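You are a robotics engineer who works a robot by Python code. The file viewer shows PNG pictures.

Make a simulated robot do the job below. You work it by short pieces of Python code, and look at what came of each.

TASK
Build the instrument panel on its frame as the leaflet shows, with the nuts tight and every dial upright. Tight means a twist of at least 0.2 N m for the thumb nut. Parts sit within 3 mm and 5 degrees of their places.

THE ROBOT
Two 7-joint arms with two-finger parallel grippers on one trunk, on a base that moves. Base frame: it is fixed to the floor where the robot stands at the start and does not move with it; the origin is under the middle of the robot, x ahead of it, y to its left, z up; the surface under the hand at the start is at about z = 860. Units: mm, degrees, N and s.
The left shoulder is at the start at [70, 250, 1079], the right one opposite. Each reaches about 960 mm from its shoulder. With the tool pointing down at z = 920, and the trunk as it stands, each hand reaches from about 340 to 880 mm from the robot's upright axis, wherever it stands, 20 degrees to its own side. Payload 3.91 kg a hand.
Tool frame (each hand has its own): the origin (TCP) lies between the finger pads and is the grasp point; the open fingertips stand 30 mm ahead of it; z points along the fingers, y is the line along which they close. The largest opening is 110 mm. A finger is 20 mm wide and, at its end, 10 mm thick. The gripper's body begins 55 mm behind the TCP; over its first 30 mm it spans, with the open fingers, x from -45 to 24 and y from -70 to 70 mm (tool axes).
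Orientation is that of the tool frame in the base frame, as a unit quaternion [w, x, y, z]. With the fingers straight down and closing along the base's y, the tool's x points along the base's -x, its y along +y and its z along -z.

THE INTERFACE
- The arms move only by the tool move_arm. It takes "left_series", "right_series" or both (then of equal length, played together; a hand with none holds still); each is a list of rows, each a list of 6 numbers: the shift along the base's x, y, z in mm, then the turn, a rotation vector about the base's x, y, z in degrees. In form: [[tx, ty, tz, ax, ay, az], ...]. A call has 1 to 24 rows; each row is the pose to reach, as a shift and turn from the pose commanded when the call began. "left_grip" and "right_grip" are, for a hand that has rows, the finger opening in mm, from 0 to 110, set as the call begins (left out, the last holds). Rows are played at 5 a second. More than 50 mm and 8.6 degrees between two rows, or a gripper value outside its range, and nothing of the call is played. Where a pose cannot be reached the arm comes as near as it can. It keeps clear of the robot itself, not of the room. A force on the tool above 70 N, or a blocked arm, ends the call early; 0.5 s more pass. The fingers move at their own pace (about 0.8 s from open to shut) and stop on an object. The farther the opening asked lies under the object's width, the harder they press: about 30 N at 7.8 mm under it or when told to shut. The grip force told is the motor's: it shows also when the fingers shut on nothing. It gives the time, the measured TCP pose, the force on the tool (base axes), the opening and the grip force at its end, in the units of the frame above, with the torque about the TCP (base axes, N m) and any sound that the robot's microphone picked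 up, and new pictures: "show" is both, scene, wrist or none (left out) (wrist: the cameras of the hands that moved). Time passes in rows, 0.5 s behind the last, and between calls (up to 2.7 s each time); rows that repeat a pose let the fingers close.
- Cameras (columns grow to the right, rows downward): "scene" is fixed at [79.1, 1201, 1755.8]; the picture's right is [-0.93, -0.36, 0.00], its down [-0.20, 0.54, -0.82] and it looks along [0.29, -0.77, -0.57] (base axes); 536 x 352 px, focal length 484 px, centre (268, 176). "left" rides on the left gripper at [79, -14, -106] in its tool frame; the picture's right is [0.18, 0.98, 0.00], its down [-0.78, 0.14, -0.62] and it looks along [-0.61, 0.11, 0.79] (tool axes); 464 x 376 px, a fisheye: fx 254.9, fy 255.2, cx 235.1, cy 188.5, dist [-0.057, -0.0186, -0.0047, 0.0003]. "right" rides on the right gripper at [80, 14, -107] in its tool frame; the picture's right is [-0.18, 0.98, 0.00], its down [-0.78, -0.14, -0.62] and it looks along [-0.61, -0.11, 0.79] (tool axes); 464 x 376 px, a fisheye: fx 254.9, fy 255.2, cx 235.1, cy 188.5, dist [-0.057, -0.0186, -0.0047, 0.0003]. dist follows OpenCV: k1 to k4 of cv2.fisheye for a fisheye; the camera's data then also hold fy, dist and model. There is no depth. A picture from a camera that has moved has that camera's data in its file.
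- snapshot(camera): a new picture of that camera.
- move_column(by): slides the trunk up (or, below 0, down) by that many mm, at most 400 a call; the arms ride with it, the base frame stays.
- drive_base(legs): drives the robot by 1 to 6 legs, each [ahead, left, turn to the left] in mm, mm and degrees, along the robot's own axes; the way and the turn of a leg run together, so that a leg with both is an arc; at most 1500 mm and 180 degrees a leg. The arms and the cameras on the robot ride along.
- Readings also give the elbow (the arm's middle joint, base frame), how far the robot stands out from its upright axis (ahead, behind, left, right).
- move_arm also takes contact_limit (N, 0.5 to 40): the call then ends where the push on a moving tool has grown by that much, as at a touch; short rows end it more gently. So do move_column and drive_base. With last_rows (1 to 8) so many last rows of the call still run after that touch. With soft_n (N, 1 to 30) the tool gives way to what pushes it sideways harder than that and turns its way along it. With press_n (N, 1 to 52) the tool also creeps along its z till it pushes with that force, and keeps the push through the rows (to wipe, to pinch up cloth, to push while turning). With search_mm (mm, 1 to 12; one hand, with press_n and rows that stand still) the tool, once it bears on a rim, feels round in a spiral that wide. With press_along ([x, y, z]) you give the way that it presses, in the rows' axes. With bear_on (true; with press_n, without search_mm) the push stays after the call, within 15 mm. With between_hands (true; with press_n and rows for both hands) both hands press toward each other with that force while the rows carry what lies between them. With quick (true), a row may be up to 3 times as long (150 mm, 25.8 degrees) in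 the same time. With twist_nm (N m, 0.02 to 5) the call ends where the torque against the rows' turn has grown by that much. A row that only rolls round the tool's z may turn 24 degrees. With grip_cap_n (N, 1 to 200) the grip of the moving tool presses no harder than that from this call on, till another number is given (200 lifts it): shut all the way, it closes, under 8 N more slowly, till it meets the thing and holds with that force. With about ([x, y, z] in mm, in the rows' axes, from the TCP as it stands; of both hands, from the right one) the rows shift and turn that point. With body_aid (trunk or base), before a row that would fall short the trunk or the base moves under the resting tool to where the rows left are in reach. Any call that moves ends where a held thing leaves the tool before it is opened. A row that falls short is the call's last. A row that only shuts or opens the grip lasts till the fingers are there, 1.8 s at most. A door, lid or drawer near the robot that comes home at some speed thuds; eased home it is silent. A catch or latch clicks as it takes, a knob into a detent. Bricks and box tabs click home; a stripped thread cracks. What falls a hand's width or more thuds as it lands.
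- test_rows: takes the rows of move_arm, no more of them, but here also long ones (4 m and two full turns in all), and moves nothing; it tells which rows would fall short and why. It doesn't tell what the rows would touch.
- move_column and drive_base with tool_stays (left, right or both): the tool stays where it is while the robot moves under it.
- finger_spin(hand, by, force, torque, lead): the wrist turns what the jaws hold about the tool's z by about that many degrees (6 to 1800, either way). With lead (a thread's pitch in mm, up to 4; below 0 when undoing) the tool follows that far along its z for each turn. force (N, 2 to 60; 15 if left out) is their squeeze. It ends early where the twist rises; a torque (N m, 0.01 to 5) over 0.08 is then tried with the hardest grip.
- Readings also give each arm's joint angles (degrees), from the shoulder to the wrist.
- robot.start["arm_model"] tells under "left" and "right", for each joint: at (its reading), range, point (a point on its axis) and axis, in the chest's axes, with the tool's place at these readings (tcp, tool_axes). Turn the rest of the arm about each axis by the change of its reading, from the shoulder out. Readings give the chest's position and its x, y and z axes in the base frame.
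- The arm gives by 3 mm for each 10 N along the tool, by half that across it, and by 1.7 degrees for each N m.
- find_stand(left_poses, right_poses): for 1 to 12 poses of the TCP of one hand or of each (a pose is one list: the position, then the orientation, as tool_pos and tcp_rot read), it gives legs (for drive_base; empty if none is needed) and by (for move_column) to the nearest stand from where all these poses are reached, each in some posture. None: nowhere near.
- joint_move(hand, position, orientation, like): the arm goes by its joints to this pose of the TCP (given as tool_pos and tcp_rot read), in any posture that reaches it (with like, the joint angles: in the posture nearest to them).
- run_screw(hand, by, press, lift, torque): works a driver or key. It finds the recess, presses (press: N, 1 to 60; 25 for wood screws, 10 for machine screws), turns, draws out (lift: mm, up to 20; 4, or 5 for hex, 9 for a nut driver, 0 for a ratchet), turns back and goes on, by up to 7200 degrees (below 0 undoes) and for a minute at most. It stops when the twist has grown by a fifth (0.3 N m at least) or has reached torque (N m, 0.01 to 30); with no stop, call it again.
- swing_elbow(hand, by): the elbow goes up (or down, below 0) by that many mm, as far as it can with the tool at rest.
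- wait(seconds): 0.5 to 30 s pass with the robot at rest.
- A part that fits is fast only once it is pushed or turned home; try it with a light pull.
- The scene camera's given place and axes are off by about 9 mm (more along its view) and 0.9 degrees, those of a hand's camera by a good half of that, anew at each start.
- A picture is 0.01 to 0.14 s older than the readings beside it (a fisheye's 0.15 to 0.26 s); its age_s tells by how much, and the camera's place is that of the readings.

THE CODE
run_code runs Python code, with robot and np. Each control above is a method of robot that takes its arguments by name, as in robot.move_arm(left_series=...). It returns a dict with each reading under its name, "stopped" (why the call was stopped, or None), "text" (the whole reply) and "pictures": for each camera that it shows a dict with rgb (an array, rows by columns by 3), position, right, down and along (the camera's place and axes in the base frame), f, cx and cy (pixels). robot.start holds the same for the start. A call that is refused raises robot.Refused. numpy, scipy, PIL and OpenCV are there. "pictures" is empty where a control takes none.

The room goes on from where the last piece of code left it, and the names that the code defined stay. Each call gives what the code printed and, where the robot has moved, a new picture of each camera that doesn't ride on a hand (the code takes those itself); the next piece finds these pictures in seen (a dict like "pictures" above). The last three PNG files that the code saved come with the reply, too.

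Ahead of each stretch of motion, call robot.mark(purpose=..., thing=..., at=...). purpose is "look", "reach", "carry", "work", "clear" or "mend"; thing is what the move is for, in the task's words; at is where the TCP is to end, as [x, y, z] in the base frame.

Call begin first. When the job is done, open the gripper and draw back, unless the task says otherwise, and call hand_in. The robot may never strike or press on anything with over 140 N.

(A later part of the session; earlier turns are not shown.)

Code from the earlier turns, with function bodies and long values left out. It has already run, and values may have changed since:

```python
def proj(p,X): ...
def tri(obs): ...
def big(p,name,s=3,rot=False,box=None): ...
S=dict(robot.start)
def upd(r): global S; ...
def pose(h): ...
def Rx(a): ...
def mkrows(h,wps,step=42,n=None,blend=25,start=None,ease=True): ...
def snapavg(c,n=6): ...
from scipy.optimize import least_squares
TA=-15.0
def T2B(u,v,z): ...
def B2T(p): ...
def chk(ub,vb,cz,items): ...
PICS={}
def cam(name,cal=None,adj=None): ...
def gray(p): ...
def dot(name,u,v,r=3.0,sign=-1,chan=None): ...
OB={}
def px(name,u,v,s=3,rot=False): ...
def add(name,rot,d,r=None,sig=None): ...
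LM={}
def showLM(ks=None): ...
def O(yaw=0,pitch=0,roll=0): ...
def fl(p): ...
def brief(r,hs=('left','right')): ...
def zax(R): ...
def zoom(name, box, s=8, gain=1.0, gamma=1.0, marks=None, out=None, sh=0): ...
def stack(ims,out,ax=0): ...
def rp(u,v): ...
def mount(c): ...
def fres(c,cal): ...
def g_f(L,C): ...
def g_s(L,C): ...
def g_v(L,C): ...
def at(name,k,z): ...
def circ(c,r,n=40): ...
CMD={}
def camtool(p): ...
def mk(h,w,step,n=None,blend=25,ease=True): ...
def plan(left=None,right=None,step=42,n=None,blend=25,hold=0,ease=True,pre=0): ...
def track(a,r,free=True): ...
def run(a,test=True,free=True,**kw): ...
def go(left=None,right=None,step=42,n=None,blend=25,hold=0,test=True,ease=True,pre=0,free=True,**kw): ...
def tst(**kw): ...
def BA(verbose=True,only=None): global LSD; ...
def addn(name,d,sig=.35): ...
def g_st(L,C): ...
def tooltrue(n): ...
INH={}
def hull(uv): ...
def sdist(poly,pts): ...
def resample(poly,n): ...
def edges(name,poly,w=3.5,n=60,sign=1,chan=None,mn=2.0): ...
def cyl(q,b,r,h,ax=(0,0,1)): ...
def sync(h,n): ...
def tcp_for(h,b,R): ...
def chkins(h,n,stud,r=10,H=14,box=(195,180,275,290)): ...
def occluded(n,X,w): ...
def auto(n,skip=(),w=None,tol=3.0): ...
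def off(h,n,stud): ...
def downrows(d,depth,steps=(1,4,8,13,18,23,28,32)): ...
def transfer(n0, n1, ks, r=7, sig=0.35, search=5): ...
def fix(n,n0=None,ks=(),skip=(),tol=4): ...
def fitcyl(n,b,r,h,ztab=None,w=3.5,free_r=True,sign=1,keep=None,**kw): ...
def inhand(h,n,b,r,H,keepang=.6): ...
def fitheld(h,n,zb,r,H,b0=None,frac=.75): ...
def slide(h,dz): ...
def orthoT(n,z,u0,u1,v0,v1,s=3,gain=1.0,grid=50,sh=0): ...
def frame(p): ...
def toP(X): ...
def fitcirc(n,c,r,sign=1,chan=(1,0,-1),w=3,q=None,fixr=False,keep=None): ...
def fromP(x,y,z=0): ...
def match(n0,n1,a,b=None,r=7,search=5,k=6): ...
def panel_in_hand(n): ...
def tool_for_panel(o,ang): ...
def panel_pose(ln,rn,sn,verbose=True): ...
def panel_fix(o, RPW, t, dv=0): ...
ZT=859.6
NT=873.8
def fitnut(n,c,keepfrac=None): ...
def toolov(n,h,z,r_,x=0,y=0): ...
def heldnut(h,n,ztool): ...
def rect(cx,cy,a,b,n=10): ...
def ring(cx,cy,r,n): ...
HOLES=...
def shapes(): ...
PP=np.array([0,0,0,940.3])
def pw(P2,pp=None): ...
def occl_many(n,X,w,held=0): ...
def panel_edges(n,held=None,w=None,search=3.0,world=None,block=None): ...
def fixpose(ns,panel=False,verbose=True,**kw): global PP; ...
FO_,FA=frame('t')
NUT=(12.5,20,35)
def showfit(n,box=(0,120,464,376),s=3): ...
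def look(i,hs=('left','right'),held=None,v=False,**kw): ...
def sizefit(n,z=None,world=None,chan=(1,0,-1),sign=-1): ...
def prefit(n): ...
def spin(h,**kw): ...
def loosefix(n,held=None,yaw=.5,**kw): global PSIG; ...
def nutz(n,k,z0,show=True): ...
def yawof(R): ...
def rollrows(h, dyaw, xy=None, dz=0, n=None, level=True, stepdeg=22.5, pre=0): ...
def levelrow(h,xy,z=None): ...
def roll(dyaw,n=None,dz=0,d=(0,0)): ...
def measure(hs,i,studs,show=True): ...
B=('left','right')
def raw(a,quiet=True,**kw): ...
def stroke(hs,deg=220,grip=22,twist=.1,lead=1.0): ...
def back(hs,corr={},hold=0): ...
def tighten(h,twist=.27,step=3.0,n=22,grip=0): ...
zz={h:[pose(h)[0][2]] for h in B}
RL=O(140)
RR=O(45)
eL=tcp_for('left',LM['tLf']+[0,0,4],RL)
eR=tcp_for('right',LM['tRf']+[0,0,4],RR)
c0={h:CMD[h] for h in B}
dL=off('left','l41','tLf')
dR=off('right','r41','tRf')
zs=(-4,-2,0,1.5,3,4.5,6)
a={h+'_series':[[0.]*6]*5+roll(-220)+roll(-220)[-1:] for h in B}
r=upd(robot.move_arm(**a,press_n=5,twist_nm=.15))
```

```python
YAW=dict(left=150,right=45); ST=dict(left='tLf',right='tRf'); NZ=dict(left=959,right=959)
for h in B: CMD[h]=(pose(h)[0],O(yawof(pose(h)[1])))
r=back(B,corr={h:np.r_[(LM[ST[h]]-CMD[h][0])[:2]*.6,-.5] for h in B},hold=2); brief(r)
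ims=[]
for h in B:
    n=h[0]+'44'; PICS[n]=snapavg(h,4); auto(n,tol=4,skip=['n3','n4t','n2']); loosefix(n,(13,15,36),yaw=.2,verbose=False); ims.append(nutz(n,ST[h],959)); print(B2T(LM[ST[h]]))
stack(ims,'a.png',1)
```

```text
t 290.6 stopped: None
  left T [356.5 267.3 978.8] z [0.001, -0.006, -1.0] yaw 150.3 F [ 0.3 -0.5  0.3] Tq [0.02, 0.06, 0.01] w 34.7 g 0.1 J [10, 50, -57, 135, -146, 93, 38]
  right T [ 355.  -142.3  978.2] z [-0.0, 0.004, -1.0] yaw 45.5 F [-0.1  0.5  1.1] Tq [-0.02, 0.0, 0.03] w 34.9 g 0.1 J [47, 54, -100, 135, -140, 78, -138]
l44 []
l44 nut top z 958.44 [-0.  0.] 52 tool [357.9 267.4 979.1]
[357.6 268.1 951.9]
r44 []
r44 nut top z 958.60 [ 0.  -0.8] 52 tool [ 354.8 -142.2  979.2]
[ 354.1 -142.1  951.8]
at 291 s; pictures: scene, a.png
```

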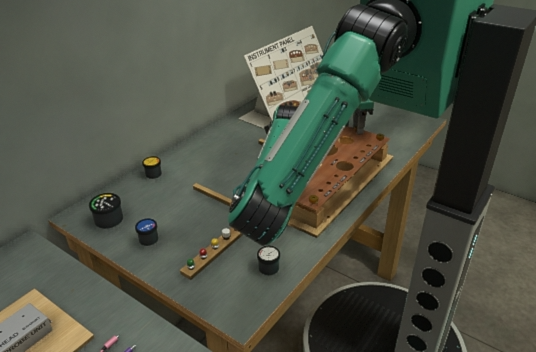

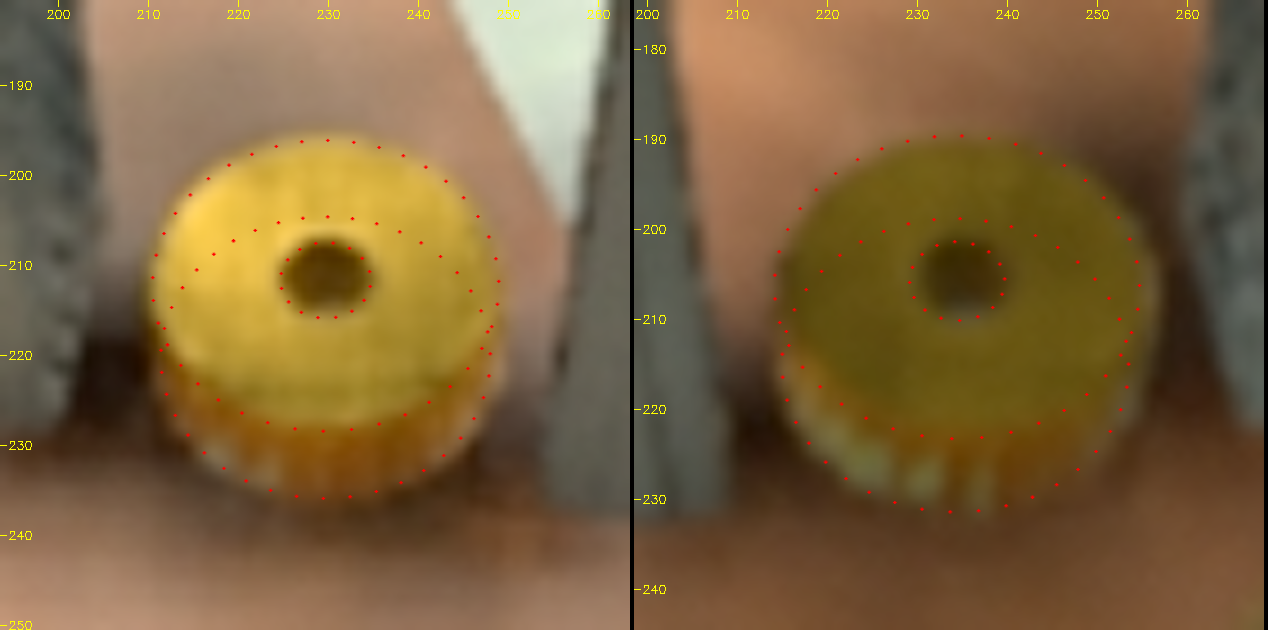

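```python
for h in B: CMD[h]=(tooltrue(h[0]+'44')[0],O(yawof(pose(h)[1])))
TURN=dict(left=220,right=220)
for i in range(8):
    y0={h:yawof(pose(h)[1]) for h in B}
    r=stroke(B,grip=18,twist=.15)
    for h in B: TURN[h]+=(y0[h]-yawof(pose(h)[1]))%360
    if r['stopped'] or max(S[h+'_ft_torque'][2] for h in B)>.12: break
    r=back(B,corr=dict(left=T2B(0,.4,0),right=T2B(-.4,0,0)) if i==0 else {})
    if r['stopped']: break
print(TURN); brief(r)
```

```text
stroke t=294 ('left', array([356.8, 268.4, 975.9]), array([ 3.4, -3.8,  0.9]), 0.06, 26.9) ('right', array([ 352.7, -142.3,  978. ]), array([-4.8,  1.3,  0.4]), 0.03, 23.1)
stroke t=301 ('left', array([358. , 269. , 976.3]), array([ 4.1, -5.4, -0.3]), 0.03, 23.7) ('right', array([ 353.6, -141.2,  976.4]), array([-4.7,  0.7, -0.3]), 0.06, 22.6)
stroke t=307 ('left', array([357.2, 268.1, 976.2]), array([ 3.6, -3.6,  0.1]), 0.03, 23.7) ('right', array([ 353.1, -141.7,  976.1]), array([-4.1, -0.2,  0.6]), 0.03, 29.2)
stroke t=314 ('left', array([356.3, 267. , 975.8]), array([ 3.1, -3. , -0.8]), 0.06, 23.7) ('right', array([ 354.7, -142.1,  975.7]), array([-3.5, -2.3,  2.6]), 0.03, 23.5)
stroke t=321 ('left', array([358.4, 269.1, 975.8]), array([ 5.4, -4.3,  0.8]), 0.04, 23.4) ('right', array([ 353.4, -140.5,  974.9]), array([-5.4,  0.2,  2.4]), 0.01, 22.8)
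t 327.9 stopped: stopped in row 10 (right hand): the torque grew by the amount asked; the commanded pose is now the measured one
  left T [358.9 268.4 975.3] z [0.004, 0.0, -1.0] yaw -8.7 F [ 1.9 -1.4  0.2] Tq [0.08, -0.04, -0.04] w 24.5 g 24.0 J [38, 55, -89, 134, -141, 82, -106]
  right T [ 353.6 -141.4  974.9] z [-0.006, -0.002, -1.0] yaw -113.7 F [1.2 0.9 0.1] Tq [-0.04, -0.09, -0.08] w 24.8 g 28.7 J [19, 52, -68, 134, -145, 90, 7]
  !! ['stopped in row 10 (right hand): the torque grew by the amount asked; the commanded pose is now the measured one']
stroke t=328 ('left', array([358.9, 268.4, 975.3]), array([ 1.9, -1.4,  0.2]), -0.04, 24.0) ('right', array([ 353.6, -141.4,  974.9]), array([1.2, 0.9, 0.1]), -0.08, 28.7)
{'left': np.float64(1480.3582513408353), 'right': np.float64(1480.7508617102985)}
t 327.9 stopped: stopped in row 10 (right hand): the torque grew by the amount asked; the commanded pose is now the measured one
  left T [358.9 268.4 975.3] z [0.004, 0.0, -1.0] yaw -8.7 F [ 1.9 -1.4  0.2] Tq [0.08, -0.04, -0.04] w 24.5 g 24.0 J [38, 55, -89, 134, -141, 82, -106]
  right T [ 353.6 -141.4  974.9] z [-0.006, -0.002, -1.0] yaw -113.7 F [1.2 0.9 0.1] Tq [-0.04, -0.09, -0.08] w 24.8 g 28.7 J [19, 52, -68, 134, -145, 90, 7]
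  !! ['stopped in row 10 (right hand): the torque grew by the amount asked; the commanded pose is now the measured one']
at 328 s; pictures: scene
```

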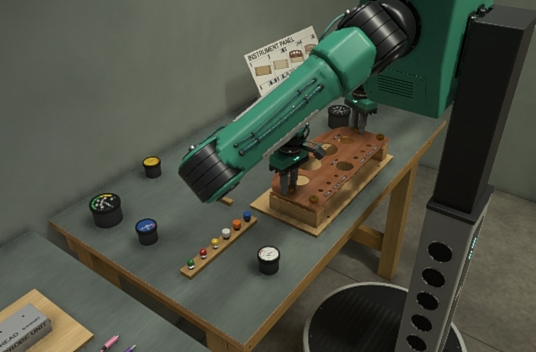

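```python
for h in B: CMD[h]=pose(h)
r=tighten('right',twist=.34,step=6,n=14)
r=tighten('left',twist=.32,step=6,n=12)
```

```text
t 333.9 stopped: None
  right T [ 351.8 -141.   974. ] z [0.002, 0.002, -1.0] yaw 163.2 F [ 0.7 -0.   0.9] Tq [0.02, -0.04, 0.27] w 24.2 g 28.1 J [1, 45, -48, 135, -151, 98, 78]
turned 83.1
t 337.9 stopped: None
  left T [358.  268.1 974.7] z [-0.003, -0.008, -1.0] yaw -80.3 F [ 0.  -4.7  0.2] Tq [0.03, -0.06, 0.1] w 24.4 g 29.9 J [51, 54, -104, 134, -139, 76, -172]
turned 71.8
at 338 s; pictures: scene
```

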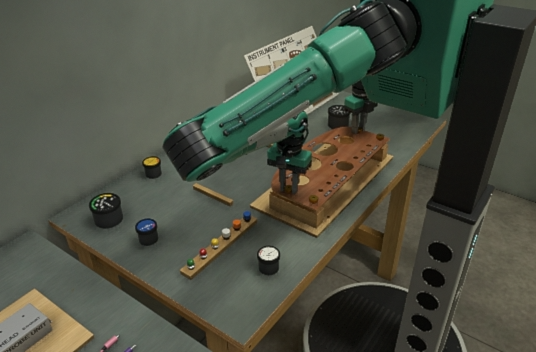

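```python
rl=[[0.]*6]+roll(140,d=T2B(0,-.5,0)[:2]); n=len(rl)
rr=[[0.]*6]*(n-6)+[[0,0,0,0,0,-5.*i] for i in range(1,7)]
r=raw(dict(left_series=rl,right_series=rr),quiet=False,left_grip=35)
r=tighten('left',twist=.33,step=7,n=18)
```

```text
t 340.7 stopped: None
  left T [357.8 267.5 975.5] z [0.007, 0.008, -1.0] yaw 59.8 F [-0.2  0.8  1.7] Tq [-0.01, -0.03, 0.0] w 35.2 g 0.1 J [25, 54, -75, 134, -143, 87, -44]
  right T [ 351.9 -140.7  974. ] z [-0.001, 0.004, -1.0] yaw 133.0 F [ 0.9  0.5 -0.2] Tq [0.0, 0.03, 0.24] w 24.4 g 29.0 J [-1, 44, -46, 134, -151, 98, 107]
t 346.6 stopped: stopped in row 14 (left hand): the torque grew by the amount asked; the commanded pose is now the measured one
  left T [358.  268.  975.1] z [0.002, -0.0, -1.0] yaw -16.8 F [-0.9  1.8  0. ] Tq [0.05, -0.02, -0.17] w 24.2 g 30.1 J [39, 55, -90, 134, -141, 81, -114]
  !! ['stopped in row 14 (left hand): the torque grew by the amount asked; the commanded pose is now the measured one']
turned 76.6
at 347 s; pictures: scene
```

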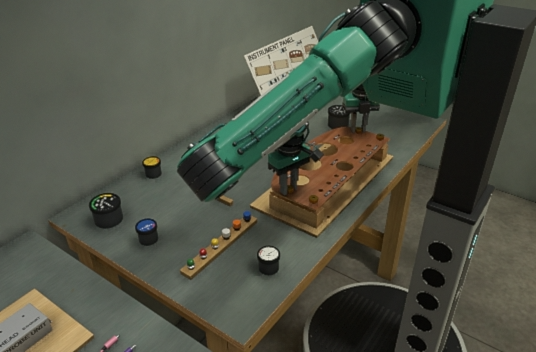

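```python
X,res=tri([(cam(n),*px(n,u,v,3,True)) for n,u,v in(('l22',1048,910),('l24',1188,824),('l13',107,791))]); print(B2T(X),res)
def gfit(obs,c,rb,rz,H,hb,fixdims=False):
    # silhouette of body (rb) + bezel (rz, hb tall), top at H; not convex, so use the bezel hull and the body hull separately
    x=np.r_[c[:2],rb,rz,H,hb]
    def polys(q,x):
        b=np.r_[x[:2],ZT]; return cyl(q,b,x[2],x[4]-x[5]),cyl(q,b+[0,0,x[4]-x[5]],x[3],x[5])
    for w in(5,3,2):
        Es={}
        for n in obs:
            q=cam(n); p1,p2=polys(q,x); e1=edges(n,p1,w=w,n=60); e2=edges(n,p2,w=w,n=80)
            e1=e1[sdist(p2,e1)>2] if len(e1) else np.zeros((0,2)); e2=e2[sdist(p1,e2)>2] if len(e2) else np.zeros((0,2)); Es[n]=(e1,e2)
        def f(y):
            o=[]
            for n in obs:
                p1,p2=polys(cam(n),y); o+=[sdist(p1,Es[n][0]),sdist(p2,Es[n][1])]
            return np.r_[np.concatenate(o),(y[2:]-[rb,rz,H,hb])*(20 if fixdims else .05)]
        s=least_squares(f,x,loss='cauchy',f_scale=.4); x=s.x
    print(B2T(np.r_[x[:2],0])[:2],'rb,rz,H,hb',np.round(x[2:],2).tolist(),'med %.2f'%np.median(np.abs(s.fun))); return x
GW=gfit(['l22','l24','l13','l0'],X,25.5,29,X[2]-ZT+2,12)
GB_=gfit(['r11','r16','r41','r0'],T2B(503,-303,0),39,43,62,12)
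GY=gfit(['l3','l2','r13','l38'],T2B(835,350,0),*GW[2:],True)
GC=gfit(['l2','l13','s2'],T2B(610,574,0),*GW[2:],True)
GA=gfit(['l2','l19','s2','l16'],T2B(785,572,0),*GB_[2:],True)
def dial(n,g,s=5,gain=1.3,sh=0):
    c=B2T(np.r_[g[:2],0]); R_=g[3]+4; return orthoT(n,ZT+g[4]-1,c[0]-R_,c[0]+R_,c[1]-R_,c[1]+R_,s*45/R_,gain,0,sh)
stack([dial('l22',GW,4.5,1),dial('r11',GB_,4.5,1.8,1),dial('l2',GA,4.5,1.6,.7),dial('l2',GC,4.5,1.5,.7)],'a.png',1)
stack([dial('l3',GY,4.5,1.3,.7),dial('r0',GB_,4.5,1.8,1),dial('s2',GA,4.5,1.6,.7),dial('s2',GC,4.5,1.5,.7)],'b.png',1)
```

```text
[279.9 474.  907.6] [array([ 0.3, -0.5]), array([0. , 0.2]), array([0. , 0.3])]
[279.7 474.2] rb,rz,H,hb [25.6, 28.66, 49.85, 8.45] med 0.18
[ 499.2 -295.8] rb,rz,H,hb [35.52, 41.82, 66.26, 8.38] med 0.86
[829.5 349. ] rb,rz,H,hb [25.59, 28.66, 50.26, 8.45] med 0.29
[608.2 575.4] rb,rz,H,hb [25.59, 28.66, 49.85, 8.45] med 0.19
[761.5 578.4] rb,rz,H,hb [35.53, 41.82, 66.25, 8.38] med 0.41
at 347 s; pictures: a.png, b.png
```

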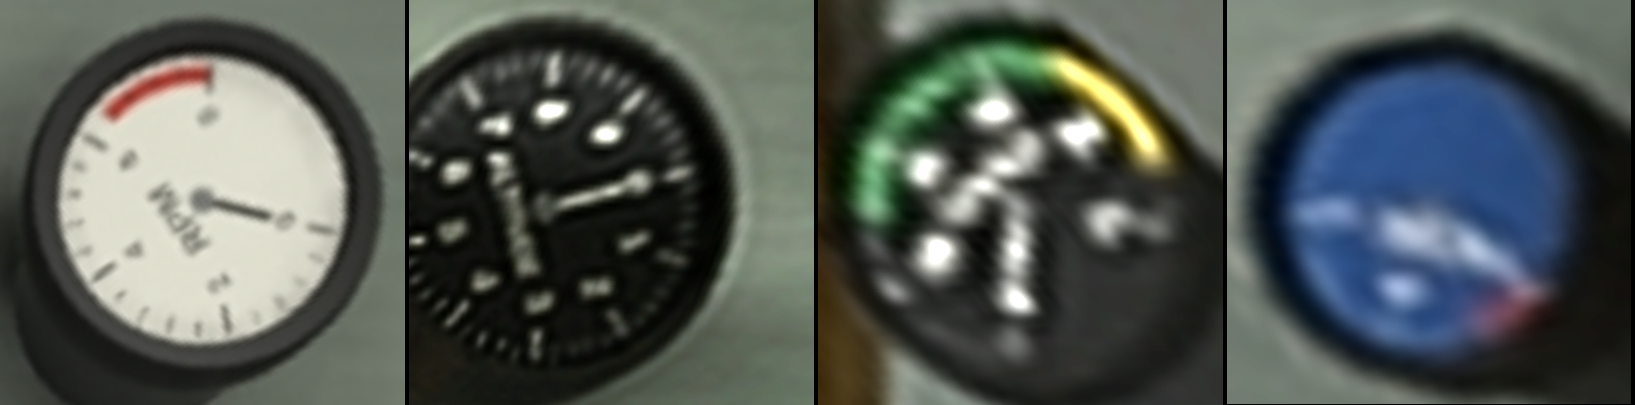

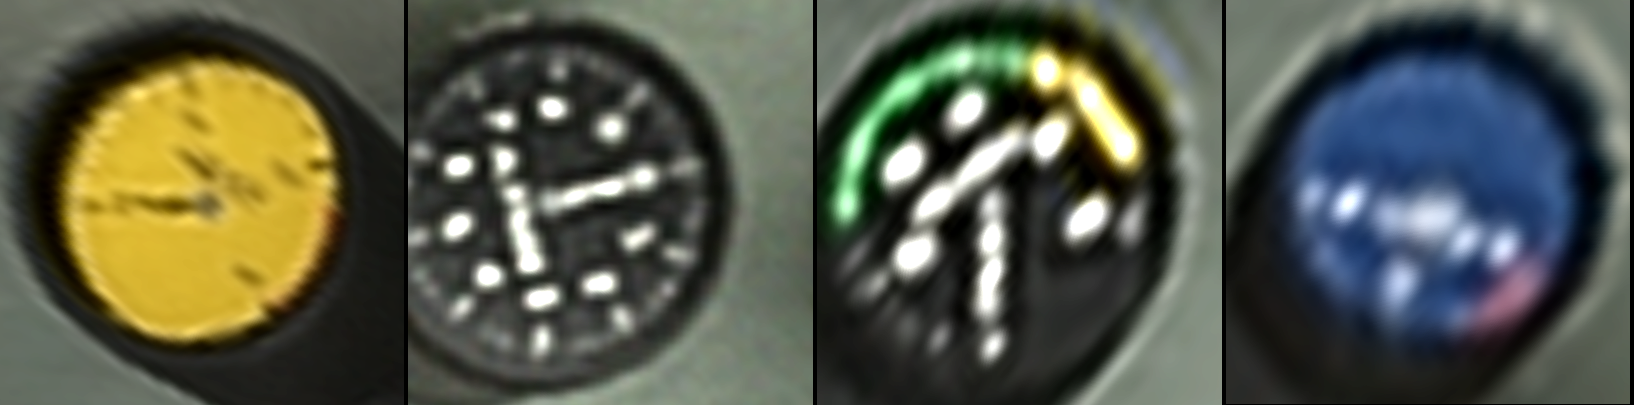

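```python
GB_=gfit(['r11','r16','r41','r0','r35'],T2B(499,-283,0),39,42.5,62,9)
GB_=gfit(['r11','r16','r41','r0','r35'],np.r_[GB_[:2],0],*GB_[2:])
GA=gfit(['l2','l19','s2','l16'],T2B(765,578,0),*GB_[2:],True)
def gov(n,g):
    q=cam(n); b=np.r_[g[:2],ZT]; uv=proj(q,b+[0,0,g[4]/2]); uv=rp(*uv) if n[0]!='s' else uv; x0=max(0,int(uv[0])-55); y0=max(0,int(uv[1])-55)
    return zoom(n,(x0,y0,x0+110,y0+110),4,1.8,.8,[proj(q,circ(b,g[2])),proj(q,circ(b+[0,0,g[4]],g[3])),proj(q,circ(b+[0,0,g[4]-g[5]],g[3]))])
stack([gov('r11',GB_),gov('r16',GB_),gov('l19',GA),gov('l2',GA)],'a.png',1)
```

```text
[ 500.4 -283. ] rb,rz,H,hb [39.41, 42.17, 63.29, 25.02] med 0.24
[ 500.4 -283. ] rb,rz,H,hb [39.41, 41.96, 63.44, 23.25] med 0.22
[764.3 583. ] rb,rz,H,hb [39.42, 41.97, 63.46, 23.25] med 0.27
at 347 s; pictures: a.png
```

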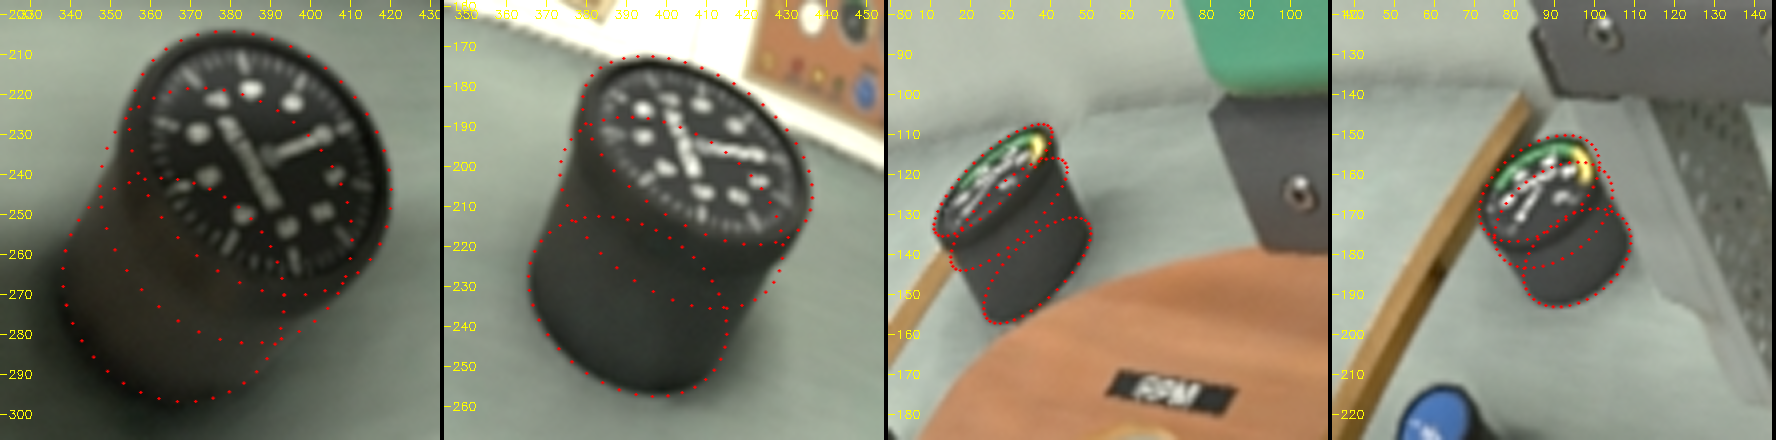

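```python
GB_[3]=GA[3]=42.5; GB_[5]=GA[5]=9
def ypath(h,wps,y0=None,step=42,n=None,blend=25,degstep=17):
    # tool pointing down; wps = [(pos,yaw)], yaw continuous from y0
    p0,R0=CMD[h]; ya=yawof(R0); y0=ya if y0 is None else y0+((ya-y0+180)%360-180)
    k=step/degstep; pts=np.array([np.r_[p0,y0*k]]+[np.r_[p,y*k] for p,y in wps]); D=[]
    for a,b in zip(pts[:-1],pts[1:]):
        m=max(2,int(np.linalg.norm(b-a)/2)); D+=list(a+(b-a)*(np.arange(m)/m)[:,None])
    D=np.array(D+[pts[-1]]); Q=D.copy(); kk=int(blend/2)
    for i in range(len(D)):
        w=min(kk,i,len(D)-1-i); Q[i]=D[i-w:i+w+1].mean(0)
    dd=np.diff(Q,axis=0); s=np.r_[0,np.cumsum(np.maximum(np.linalg.norm(dd[:,:3],axis=1),np.abs(dd[:,3])))]
    if n is None: n=max(1,int(np.ceil(s[-1]/step))+(1 if s[-1]>step else 0))
    w=np.ones(n)
    if n>=3: w[0]=.6; w[-1]=.45
    t=np.cumsum(w)/w.sum()*s[-1]; Z=np.array([np.interp(t,s,Q[:,j]) for j in range(4)]).T
    return [fl(list(z[:3]-p0)+[0,0,z[3]/k-y0]) for z in Z]
def yplan(left=None,right=None,y0={},hold=0,pre=0,**kw):
    W={h:w for h,w in(('left',left),('right',right)) if w}; n=max(len(ypath(h,w,y0.get(h),**kw)) for h,w in W.items()); a={}
    for h,w in W.items():
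        rows=ypath(h,w,y0.get(h),n=n,**kw); a[h+'_series']=[[0.]*6]*pre+rows+rows[-1:]*hold
    return a
for h in B: CMD[h]=pose(h)
robot.mark(purpose='clear',thing='thumb nuts',at=fl(CMD['left'][0]+[0,0,30]))
r=raw({h+'_series':[levelrow(h,CMD[h][0])] for h in B},left_grip=60,right_grip=60)
pl=CMD['left'][0]; pr=CMD['right'][0]
gL=np.r_[GA[:2],ZT+63.4-7+30]; gR=np.r_[GB_[:2],ZT+63.4-7+30]
robot.mark(purpose='reach',thing='big gauges',at=fl(gL))
a=yplan(left=[(pl+T2B(4,4,32),-17),(T2B(560,430,1015),30),(gL+[0,0,55],70)],right=[(pr+T2B(2,-2,32),-215),(T2B(430,-215,1015),-110),(gR+[0,0,55],-16)],y0=dict(right=-227),hold=1,blend=30)
print(len(a['left_series']))
r=run(a,left_grip=104,right_grip=104)
PICS['l45']=snapavg('left'); PICS['r45']=snapavg('right')
big(PICS['l45'],'b.png',3,rot=True); big(PICS['r45'],'c.png',3,rot=True)
```

```text
15
Traceback (most recent call last):
  File "code96", line 31, in <module>
    r=run(a,left_grip=104,right_grip=104)
  File "code19", line 33, in run
    r=upd(robot.move_arm(**a,**kw)); brief(r,[h for h in('left','right') if h+'_series' in a]); track(a,r,free); return r
          ~~~~~~~~~~~~~~^^^^^^^^^^
Refused: row 1 steps farther than a row can; nothing moved
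at 348 s; pictures: scene
```

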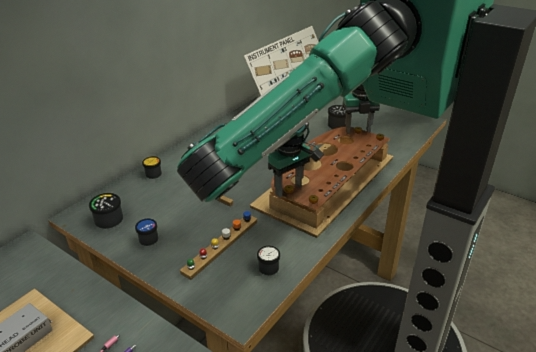

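```python
def yrows(h,wps,n,y0,y1,ny=None,blend=30,step=42,start=0):
    # translation along wps over n rows, yaw from y0 to y1 over rows start..ny
    p0,R0=CMD[h]; ya=yawof(R0); y0=y0+((ya-y0+180)%360-180)
    rows=mkrows(h,[(p,R0) for p in wps],step,n=n,blend=blend,start=CMD[h]); ny=ny or n
    w=np.zeros(n); w[start:ny]=1
    if ny-start>=4: w[start]=.75; w[ny-1]=.6
    s=np.cumsum(w)/w.sum()
    return [r_[:3]+[0.,0.,float((y1-y0)*t)] for r_,t in zip(rows,s)]
a=dict(left_series=yrows('left',[pl+T2B(4,4,35),T2B(560,430,1015),gL+[0,0,55]],20,-17,70,18,start=2),right_series=yrows('right',[pr+T2B(2,-2,40),T2B(430,-215,1015),gR+[0,0,55]],23,-227,-40))
a['left_series']+=a['left_series'][-1:]*4; a['right_series']+=a['right_series'][-1:]
r=run(a,left_grip=104,right_grip=104)
PICS['l45']=snapavg('left'); PICS['r45']=snapavg('right')
big(PICS['l45'],'b.png',3,rot=True); big(PICS['r45'],'c.png',3,rot=True)
```

```text
t 352.6 stopped: None
  left T [765.9 584.3 998.8] z [0.0, 0.006, -1.0] yaw 70.1 F [ 0.4 -0.3  0.4] Tq [0.01, 0.0, 0.02] w 103.4 g 0.1 J [59, 45, -67, 51, -107, 76, -107]
  right T [ 501.3 -284.2 1000. ] z [-0.005, -0.003, -1.0] yaw -39.8 F [ 0.1  0.7 -0.4] Tq [-0.01, 0.02, 0.02] w 103.9 g 0.1 J [36, 66, -66, 117, -120, 77, -90]
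    left meas-cmd [ 1.5  1.4 -2.2] [0.32, -0.01, 0.13]
    right meas-cmd [ 0.9 -1.2 -1. ] [-0.17, 0.27, 0.23]
at 353 s; pictures: scene, b.png, c.png
```

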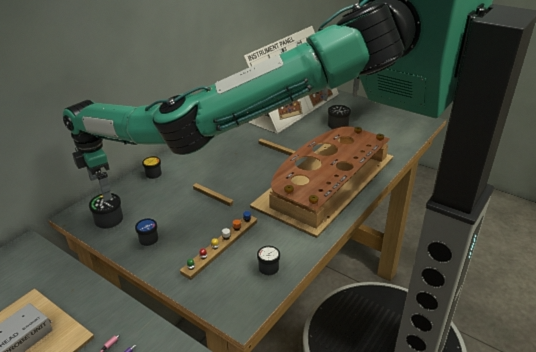

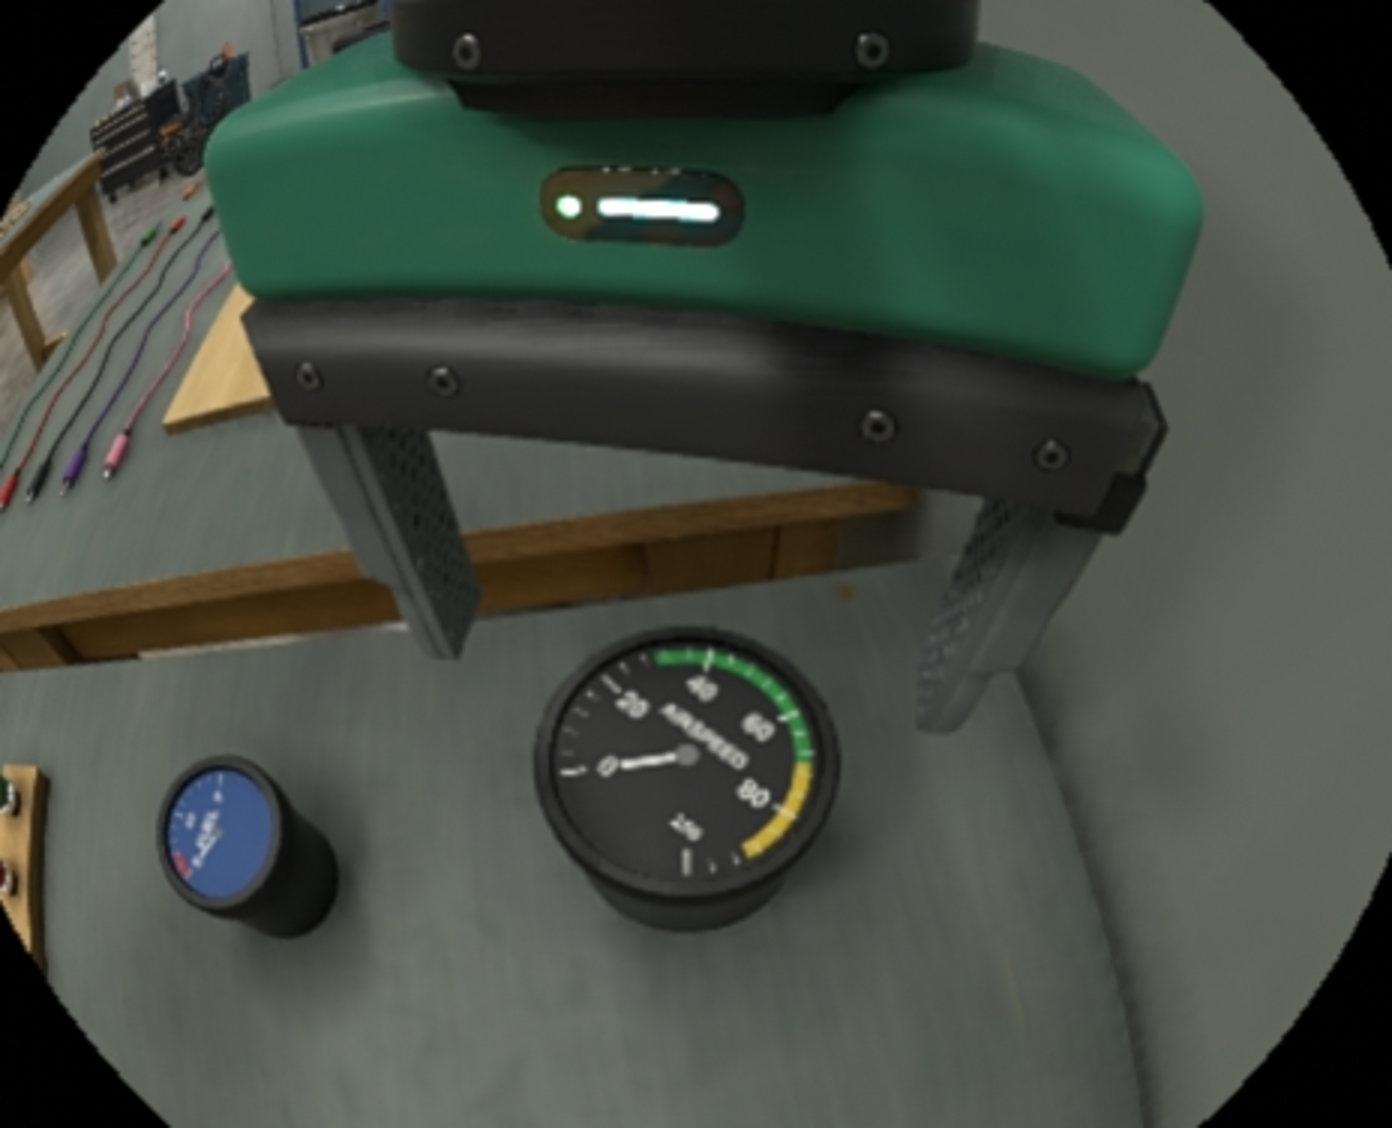

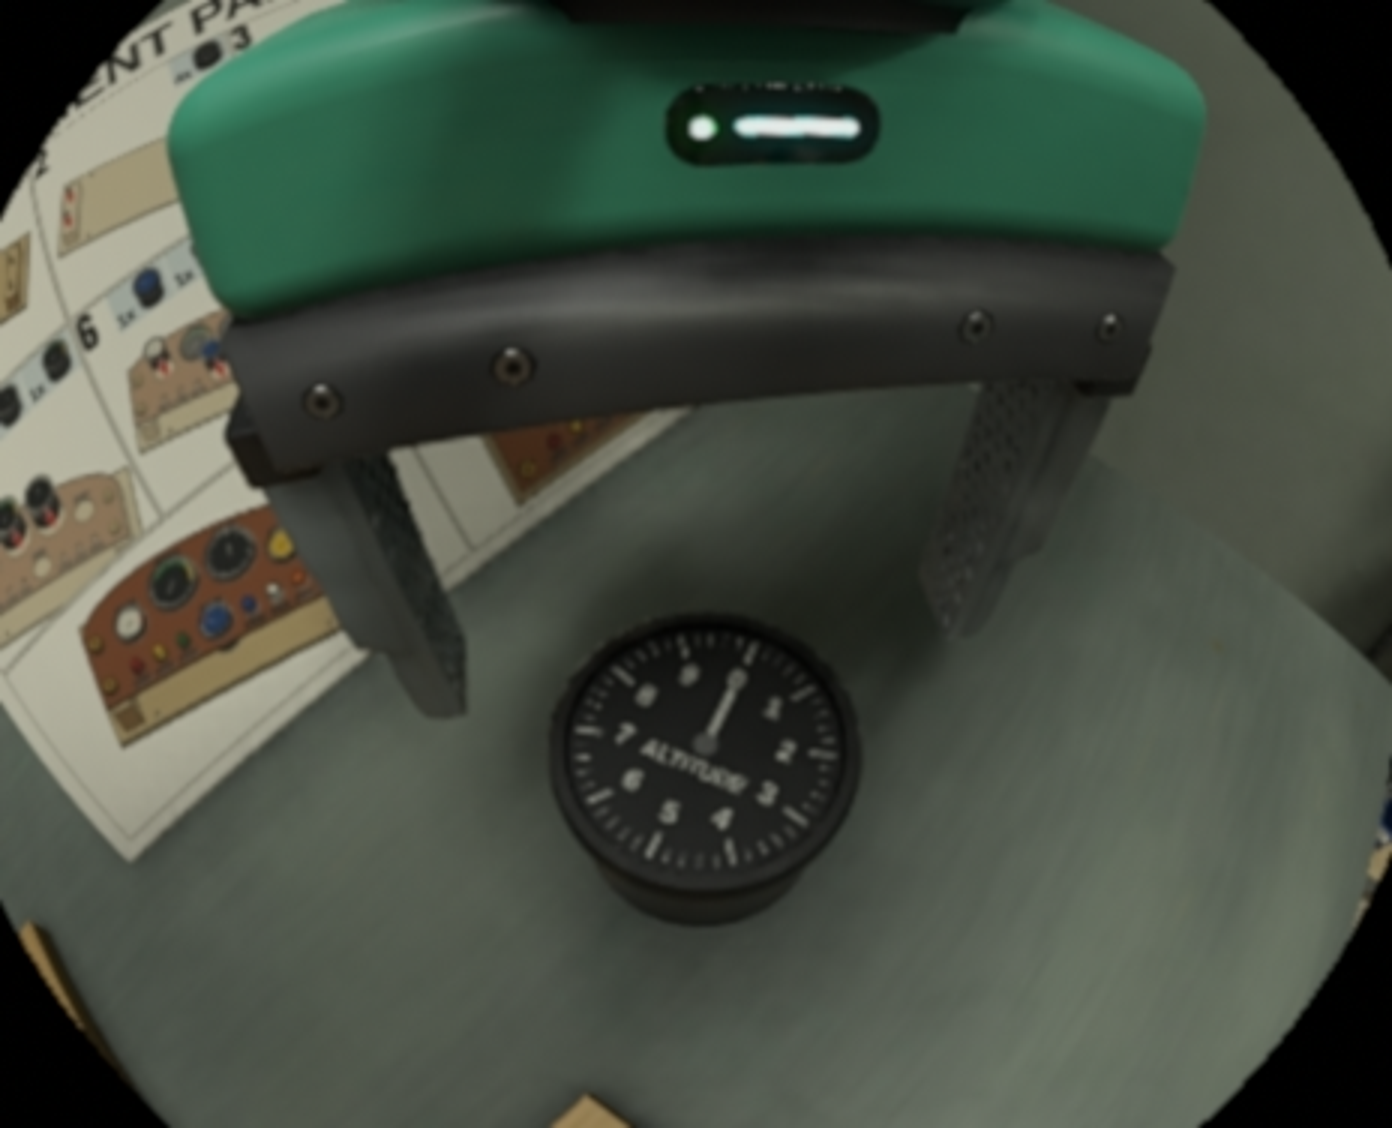

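```python
import inspect
stack([dial('l45',GA,6),dial('r45',GB_,6)],'d.png',1)
big(PICS['l45'],'a.png',2,rot=True); big(PICS['r45'],'b.png',2,rot=True)
```

```text
at 353 s; pictures: d.png, a.png, b.png
```

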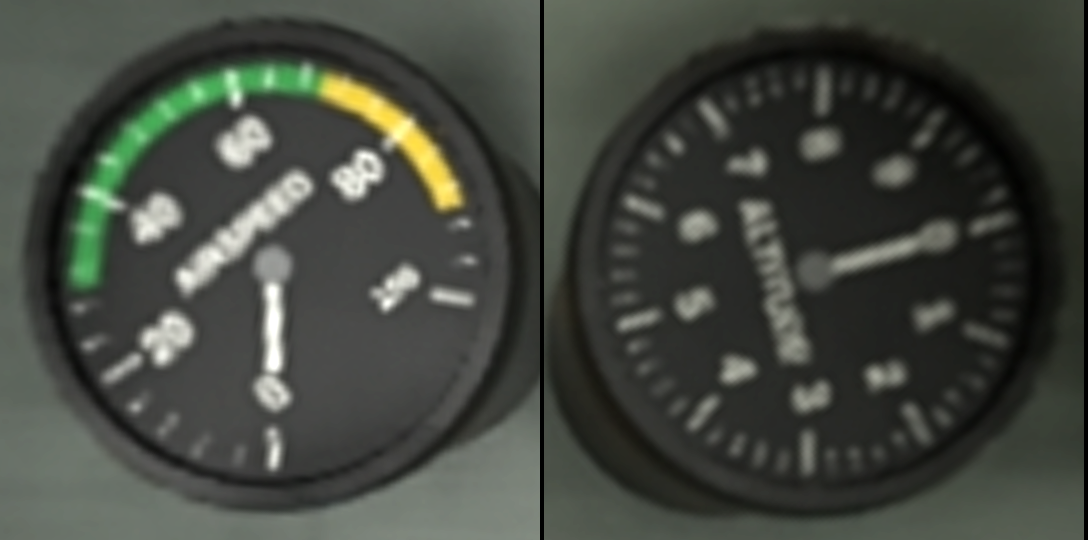

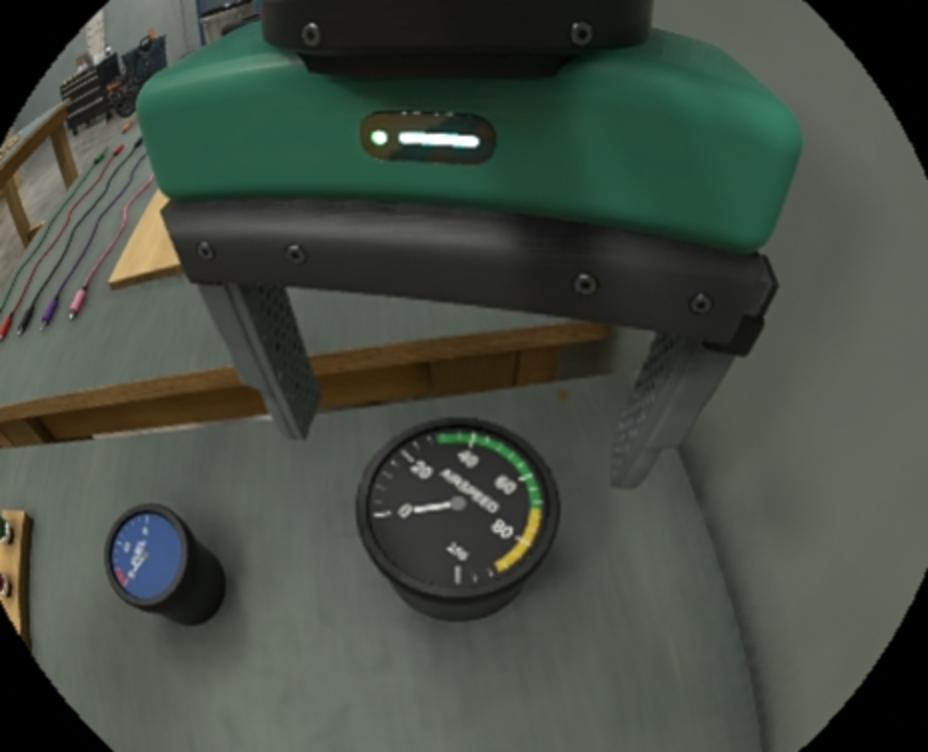

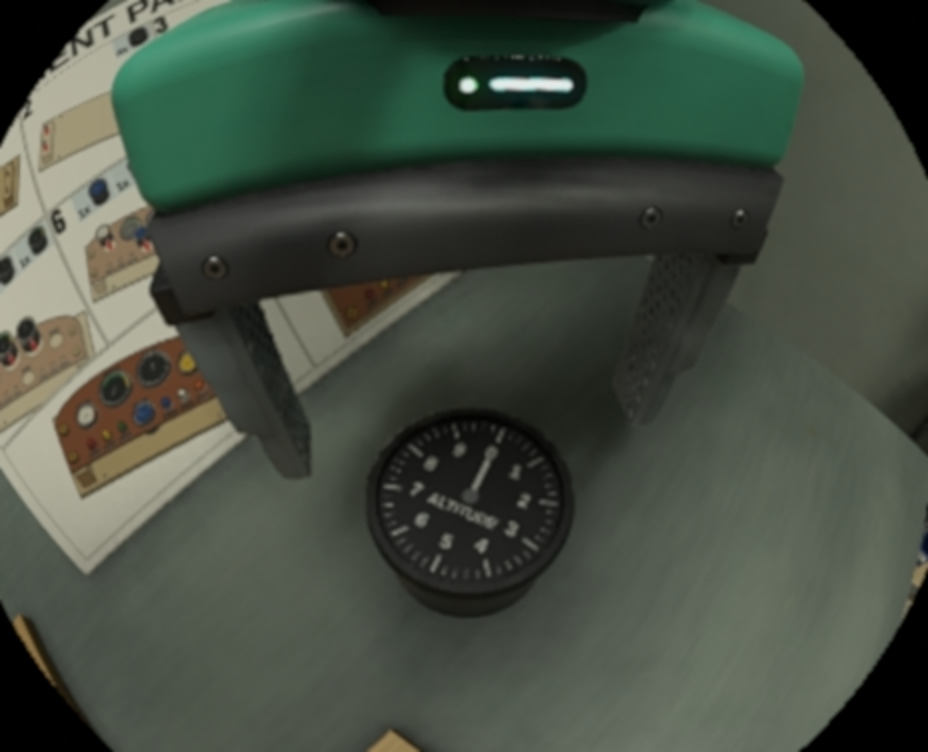

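```python
g1=gfit(['l45'],GA,*GA[2:],fixdims=True); g2=gfit(['r45'],GB_,*GB_[2:],fixdims=True)
print(B2T(np.r_[GA[:2],0]),B2T(np.r_[GB_[:2],0]))
for k,v in HOLES.items(): print(k,v,B2T(pw(v[:2])))
print(FA-TA,PP)
stack([gov('l45',g1),gov('r45',g2)],'d.png',1)
```

```text
[765.  582.3] rb,rz,H,hb [39.41, 42.5, 63.46, 9.0] med 0.10
[ 500.  -283.1] rb,rz,H,hb [39.41, 42.28, 63.44, 9.0] med 0.22
[764.3 583.    0. ] [ 500.4 -283.     0. ]
A (74, 50, 40.2) [[390.7 111.7 939.5]]
B (74, -50, 40.2) [[389.8  11.7 939.5]]
W (47, 137, 26.4) [[364.4 198.9 939.5]]
Y (47, -137, 26.4) [[362.1 -75.  939.5]]
C (-23, 0, 26.3) [[293.2  62.5 939.5]]
a1 (-29, 148, 7.3) [[288.5 210.6 939.5]]
a2 (-29, 104, 7.3) [[288.1 166.6 939.5]]
a3 (-29, 60, 7.3) [[287.7 122.6 939.5]]
a4 (-29, -60, 7.8) [[286.7   2.6 939.5]]
a5 (-29, -104, 7.8) [[286.4 -41.4 939.5]]
a6 (-29, -148, 7.8) [[286.  -85.4 939.5]]
-0.49423247432667416 [  0.3  -1.    0.  939.5]
at 353 s; pictures: d.png
```

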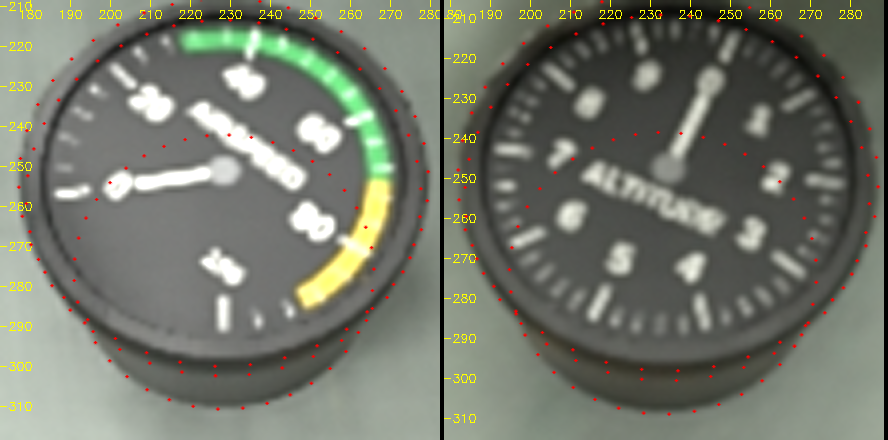

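```python
gL=np.r_[(GA[:2]+g1[:2])/2,945.8]; gR=np.r_[(GB_[:2]+g2[:2])/2,945.8]
robot.mark(purpose='reach',thing='two big gauges',at=fl(gL))
r=go(left=[(gL,O(70))],right=[(gR,O(-40))],n=4,hold=0)
r=raw(dict(left_series=[[0.]*6],right_series=[[0.]*6]),quiet=False,left_grip=72,right_grip=72)
PICS['l46']=snapavg('left'); PICS['r46']=snapavg('right')
big(PICS['l46'],'a.png',2,rot=True); big(PICS['r46'],'b.png',2,rot=True)
```

```text
t 354.0 stopped: None
  left T [764.9 582.7 945.1] z [0.0, 0.006, -1.0] yaw 70.0 F [-0.1  0.2 -0.2] Tq [-0.05, 0.02, 0.01] w 103.4 g 0.1 J [57, 41, -68, 43, -107, 71, -110]
  right T [ 501.1 -283.   946.1] z [-0.004, -0.001, -1.0] yaw -40.0 F [ 0.1 -0.1  0. ] Tq [0.04, 0.02, -0.01] w 103.9 g 0.1 J [33, 63, -68, 112, -124, 72, -91]
    left meas-cmd [ 0.2  0.1 -0.7] [0.32, -0.01, 0.03]
    right meas-cmd [ 0.9 -0.   0.3] [-0.06, 0.25, -0.03]
t 354.5 stopped: None
  left T [764.8 582.4 944.9] z [0.004, 0.001, -1.0] yaw 70.0 F [ 0.8 -0.6  0.4] Tq [-0.09, -0.12, 0.02] w 84.7 g 30.2 J [56, 41, -68, 43, -107, 71, -110]
  right T [ 502.  -283.5  945.3] z [-0.005, -0.003, -1.0] yaw -40.0 F [-1.  -0.4 -0.4] Tq [0.0, 0.0, 0.03] w 85.3 g 30.4 J [33, 63, -68, 112, -124, 72, -91]
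at 355 s; pictures: scene, a.png, b.png
```

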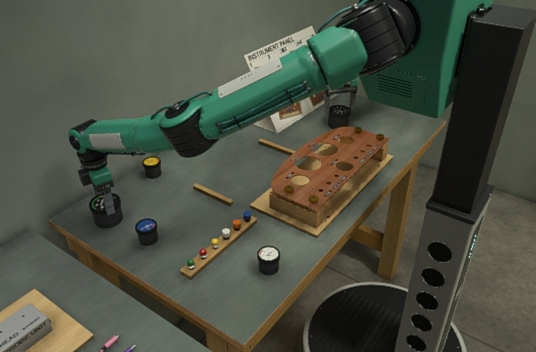

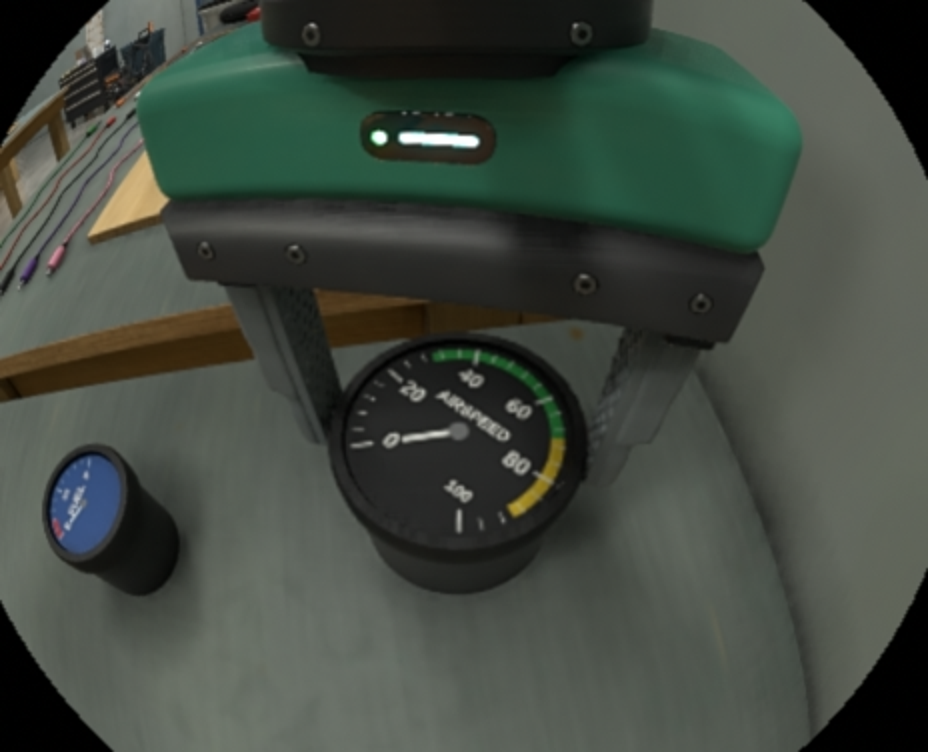

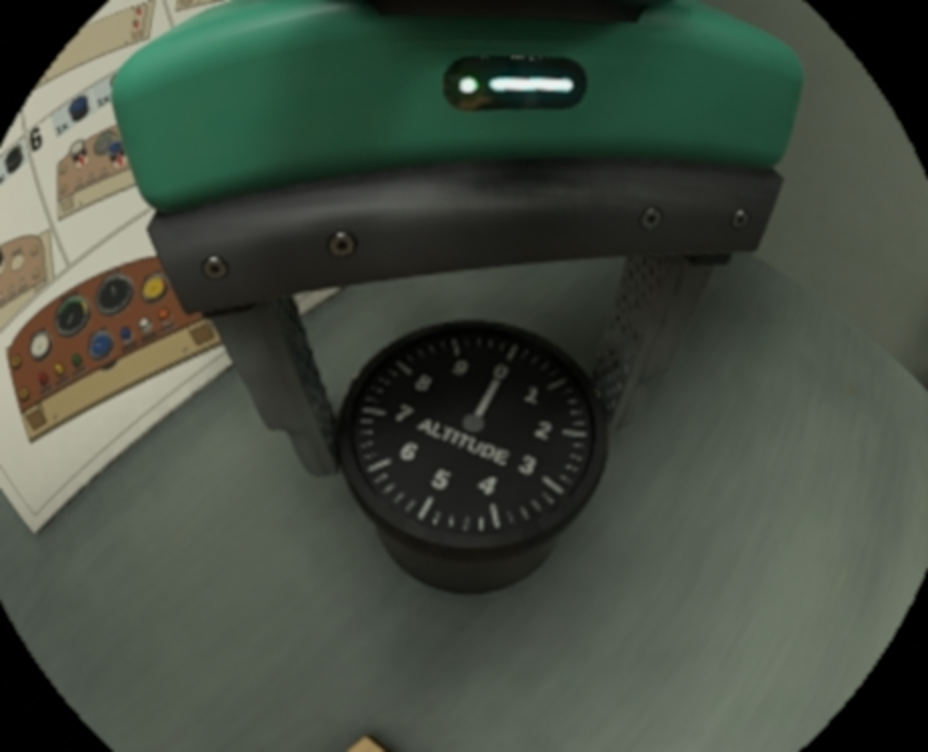

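```python
pA=pw(HOLES['A'][:2]).ravel(); pB=pw(HOLES['B'][:2]).ravel()
p0=CMD['left'][0]; print(B2T(p0))
INH['left']=(np.array([0,0,945.3-ZT]),np.array([0,0,-1.])); INH['right']=(np.array([0,0,945.8-ZT]),np.array([0,0,-1.]))
hov=np.r_[pA[:2],939.5+6+85.7]
robot.mark(purpose='carry',thing='big gauge AIRSPEED',at=fl(np.r_[pA[:2],963]))
d=(pA-p0); d[2]=0; d/=np.linalg.norm(d)
r=go(left=[(p0+[0,0,45],O(70)),(np.r_[(p0+d*110)[:2],1040],O(62)),(np.r_[(pA-d*60)[:2],1052],O(31)),(hov,O(29.3))],step=46,blend=40,hold=2)
PICS['l47']=snapavg('left'); big(PICS['l47'],'a.png',2,rot=True)
```

```text
[764.8 582.7 945.6]
t 359.2 stopped: None
  left T [ 390.4  109.9 1032. ] z [-0.002, -0.005, -1.0] yaw 29.6 F [ 0.4 -0.3 -2.6] Tq [0.04, 0.01, -0.01] w 84.6 g 30.2 J [47, 28, -88, 128, -131, 98, -54]
    left meas-cmd [-0.3 -1.8  0.8] [-0.3, 0.13, 0.29]
at 359 s; pictures: scene, a.png
```

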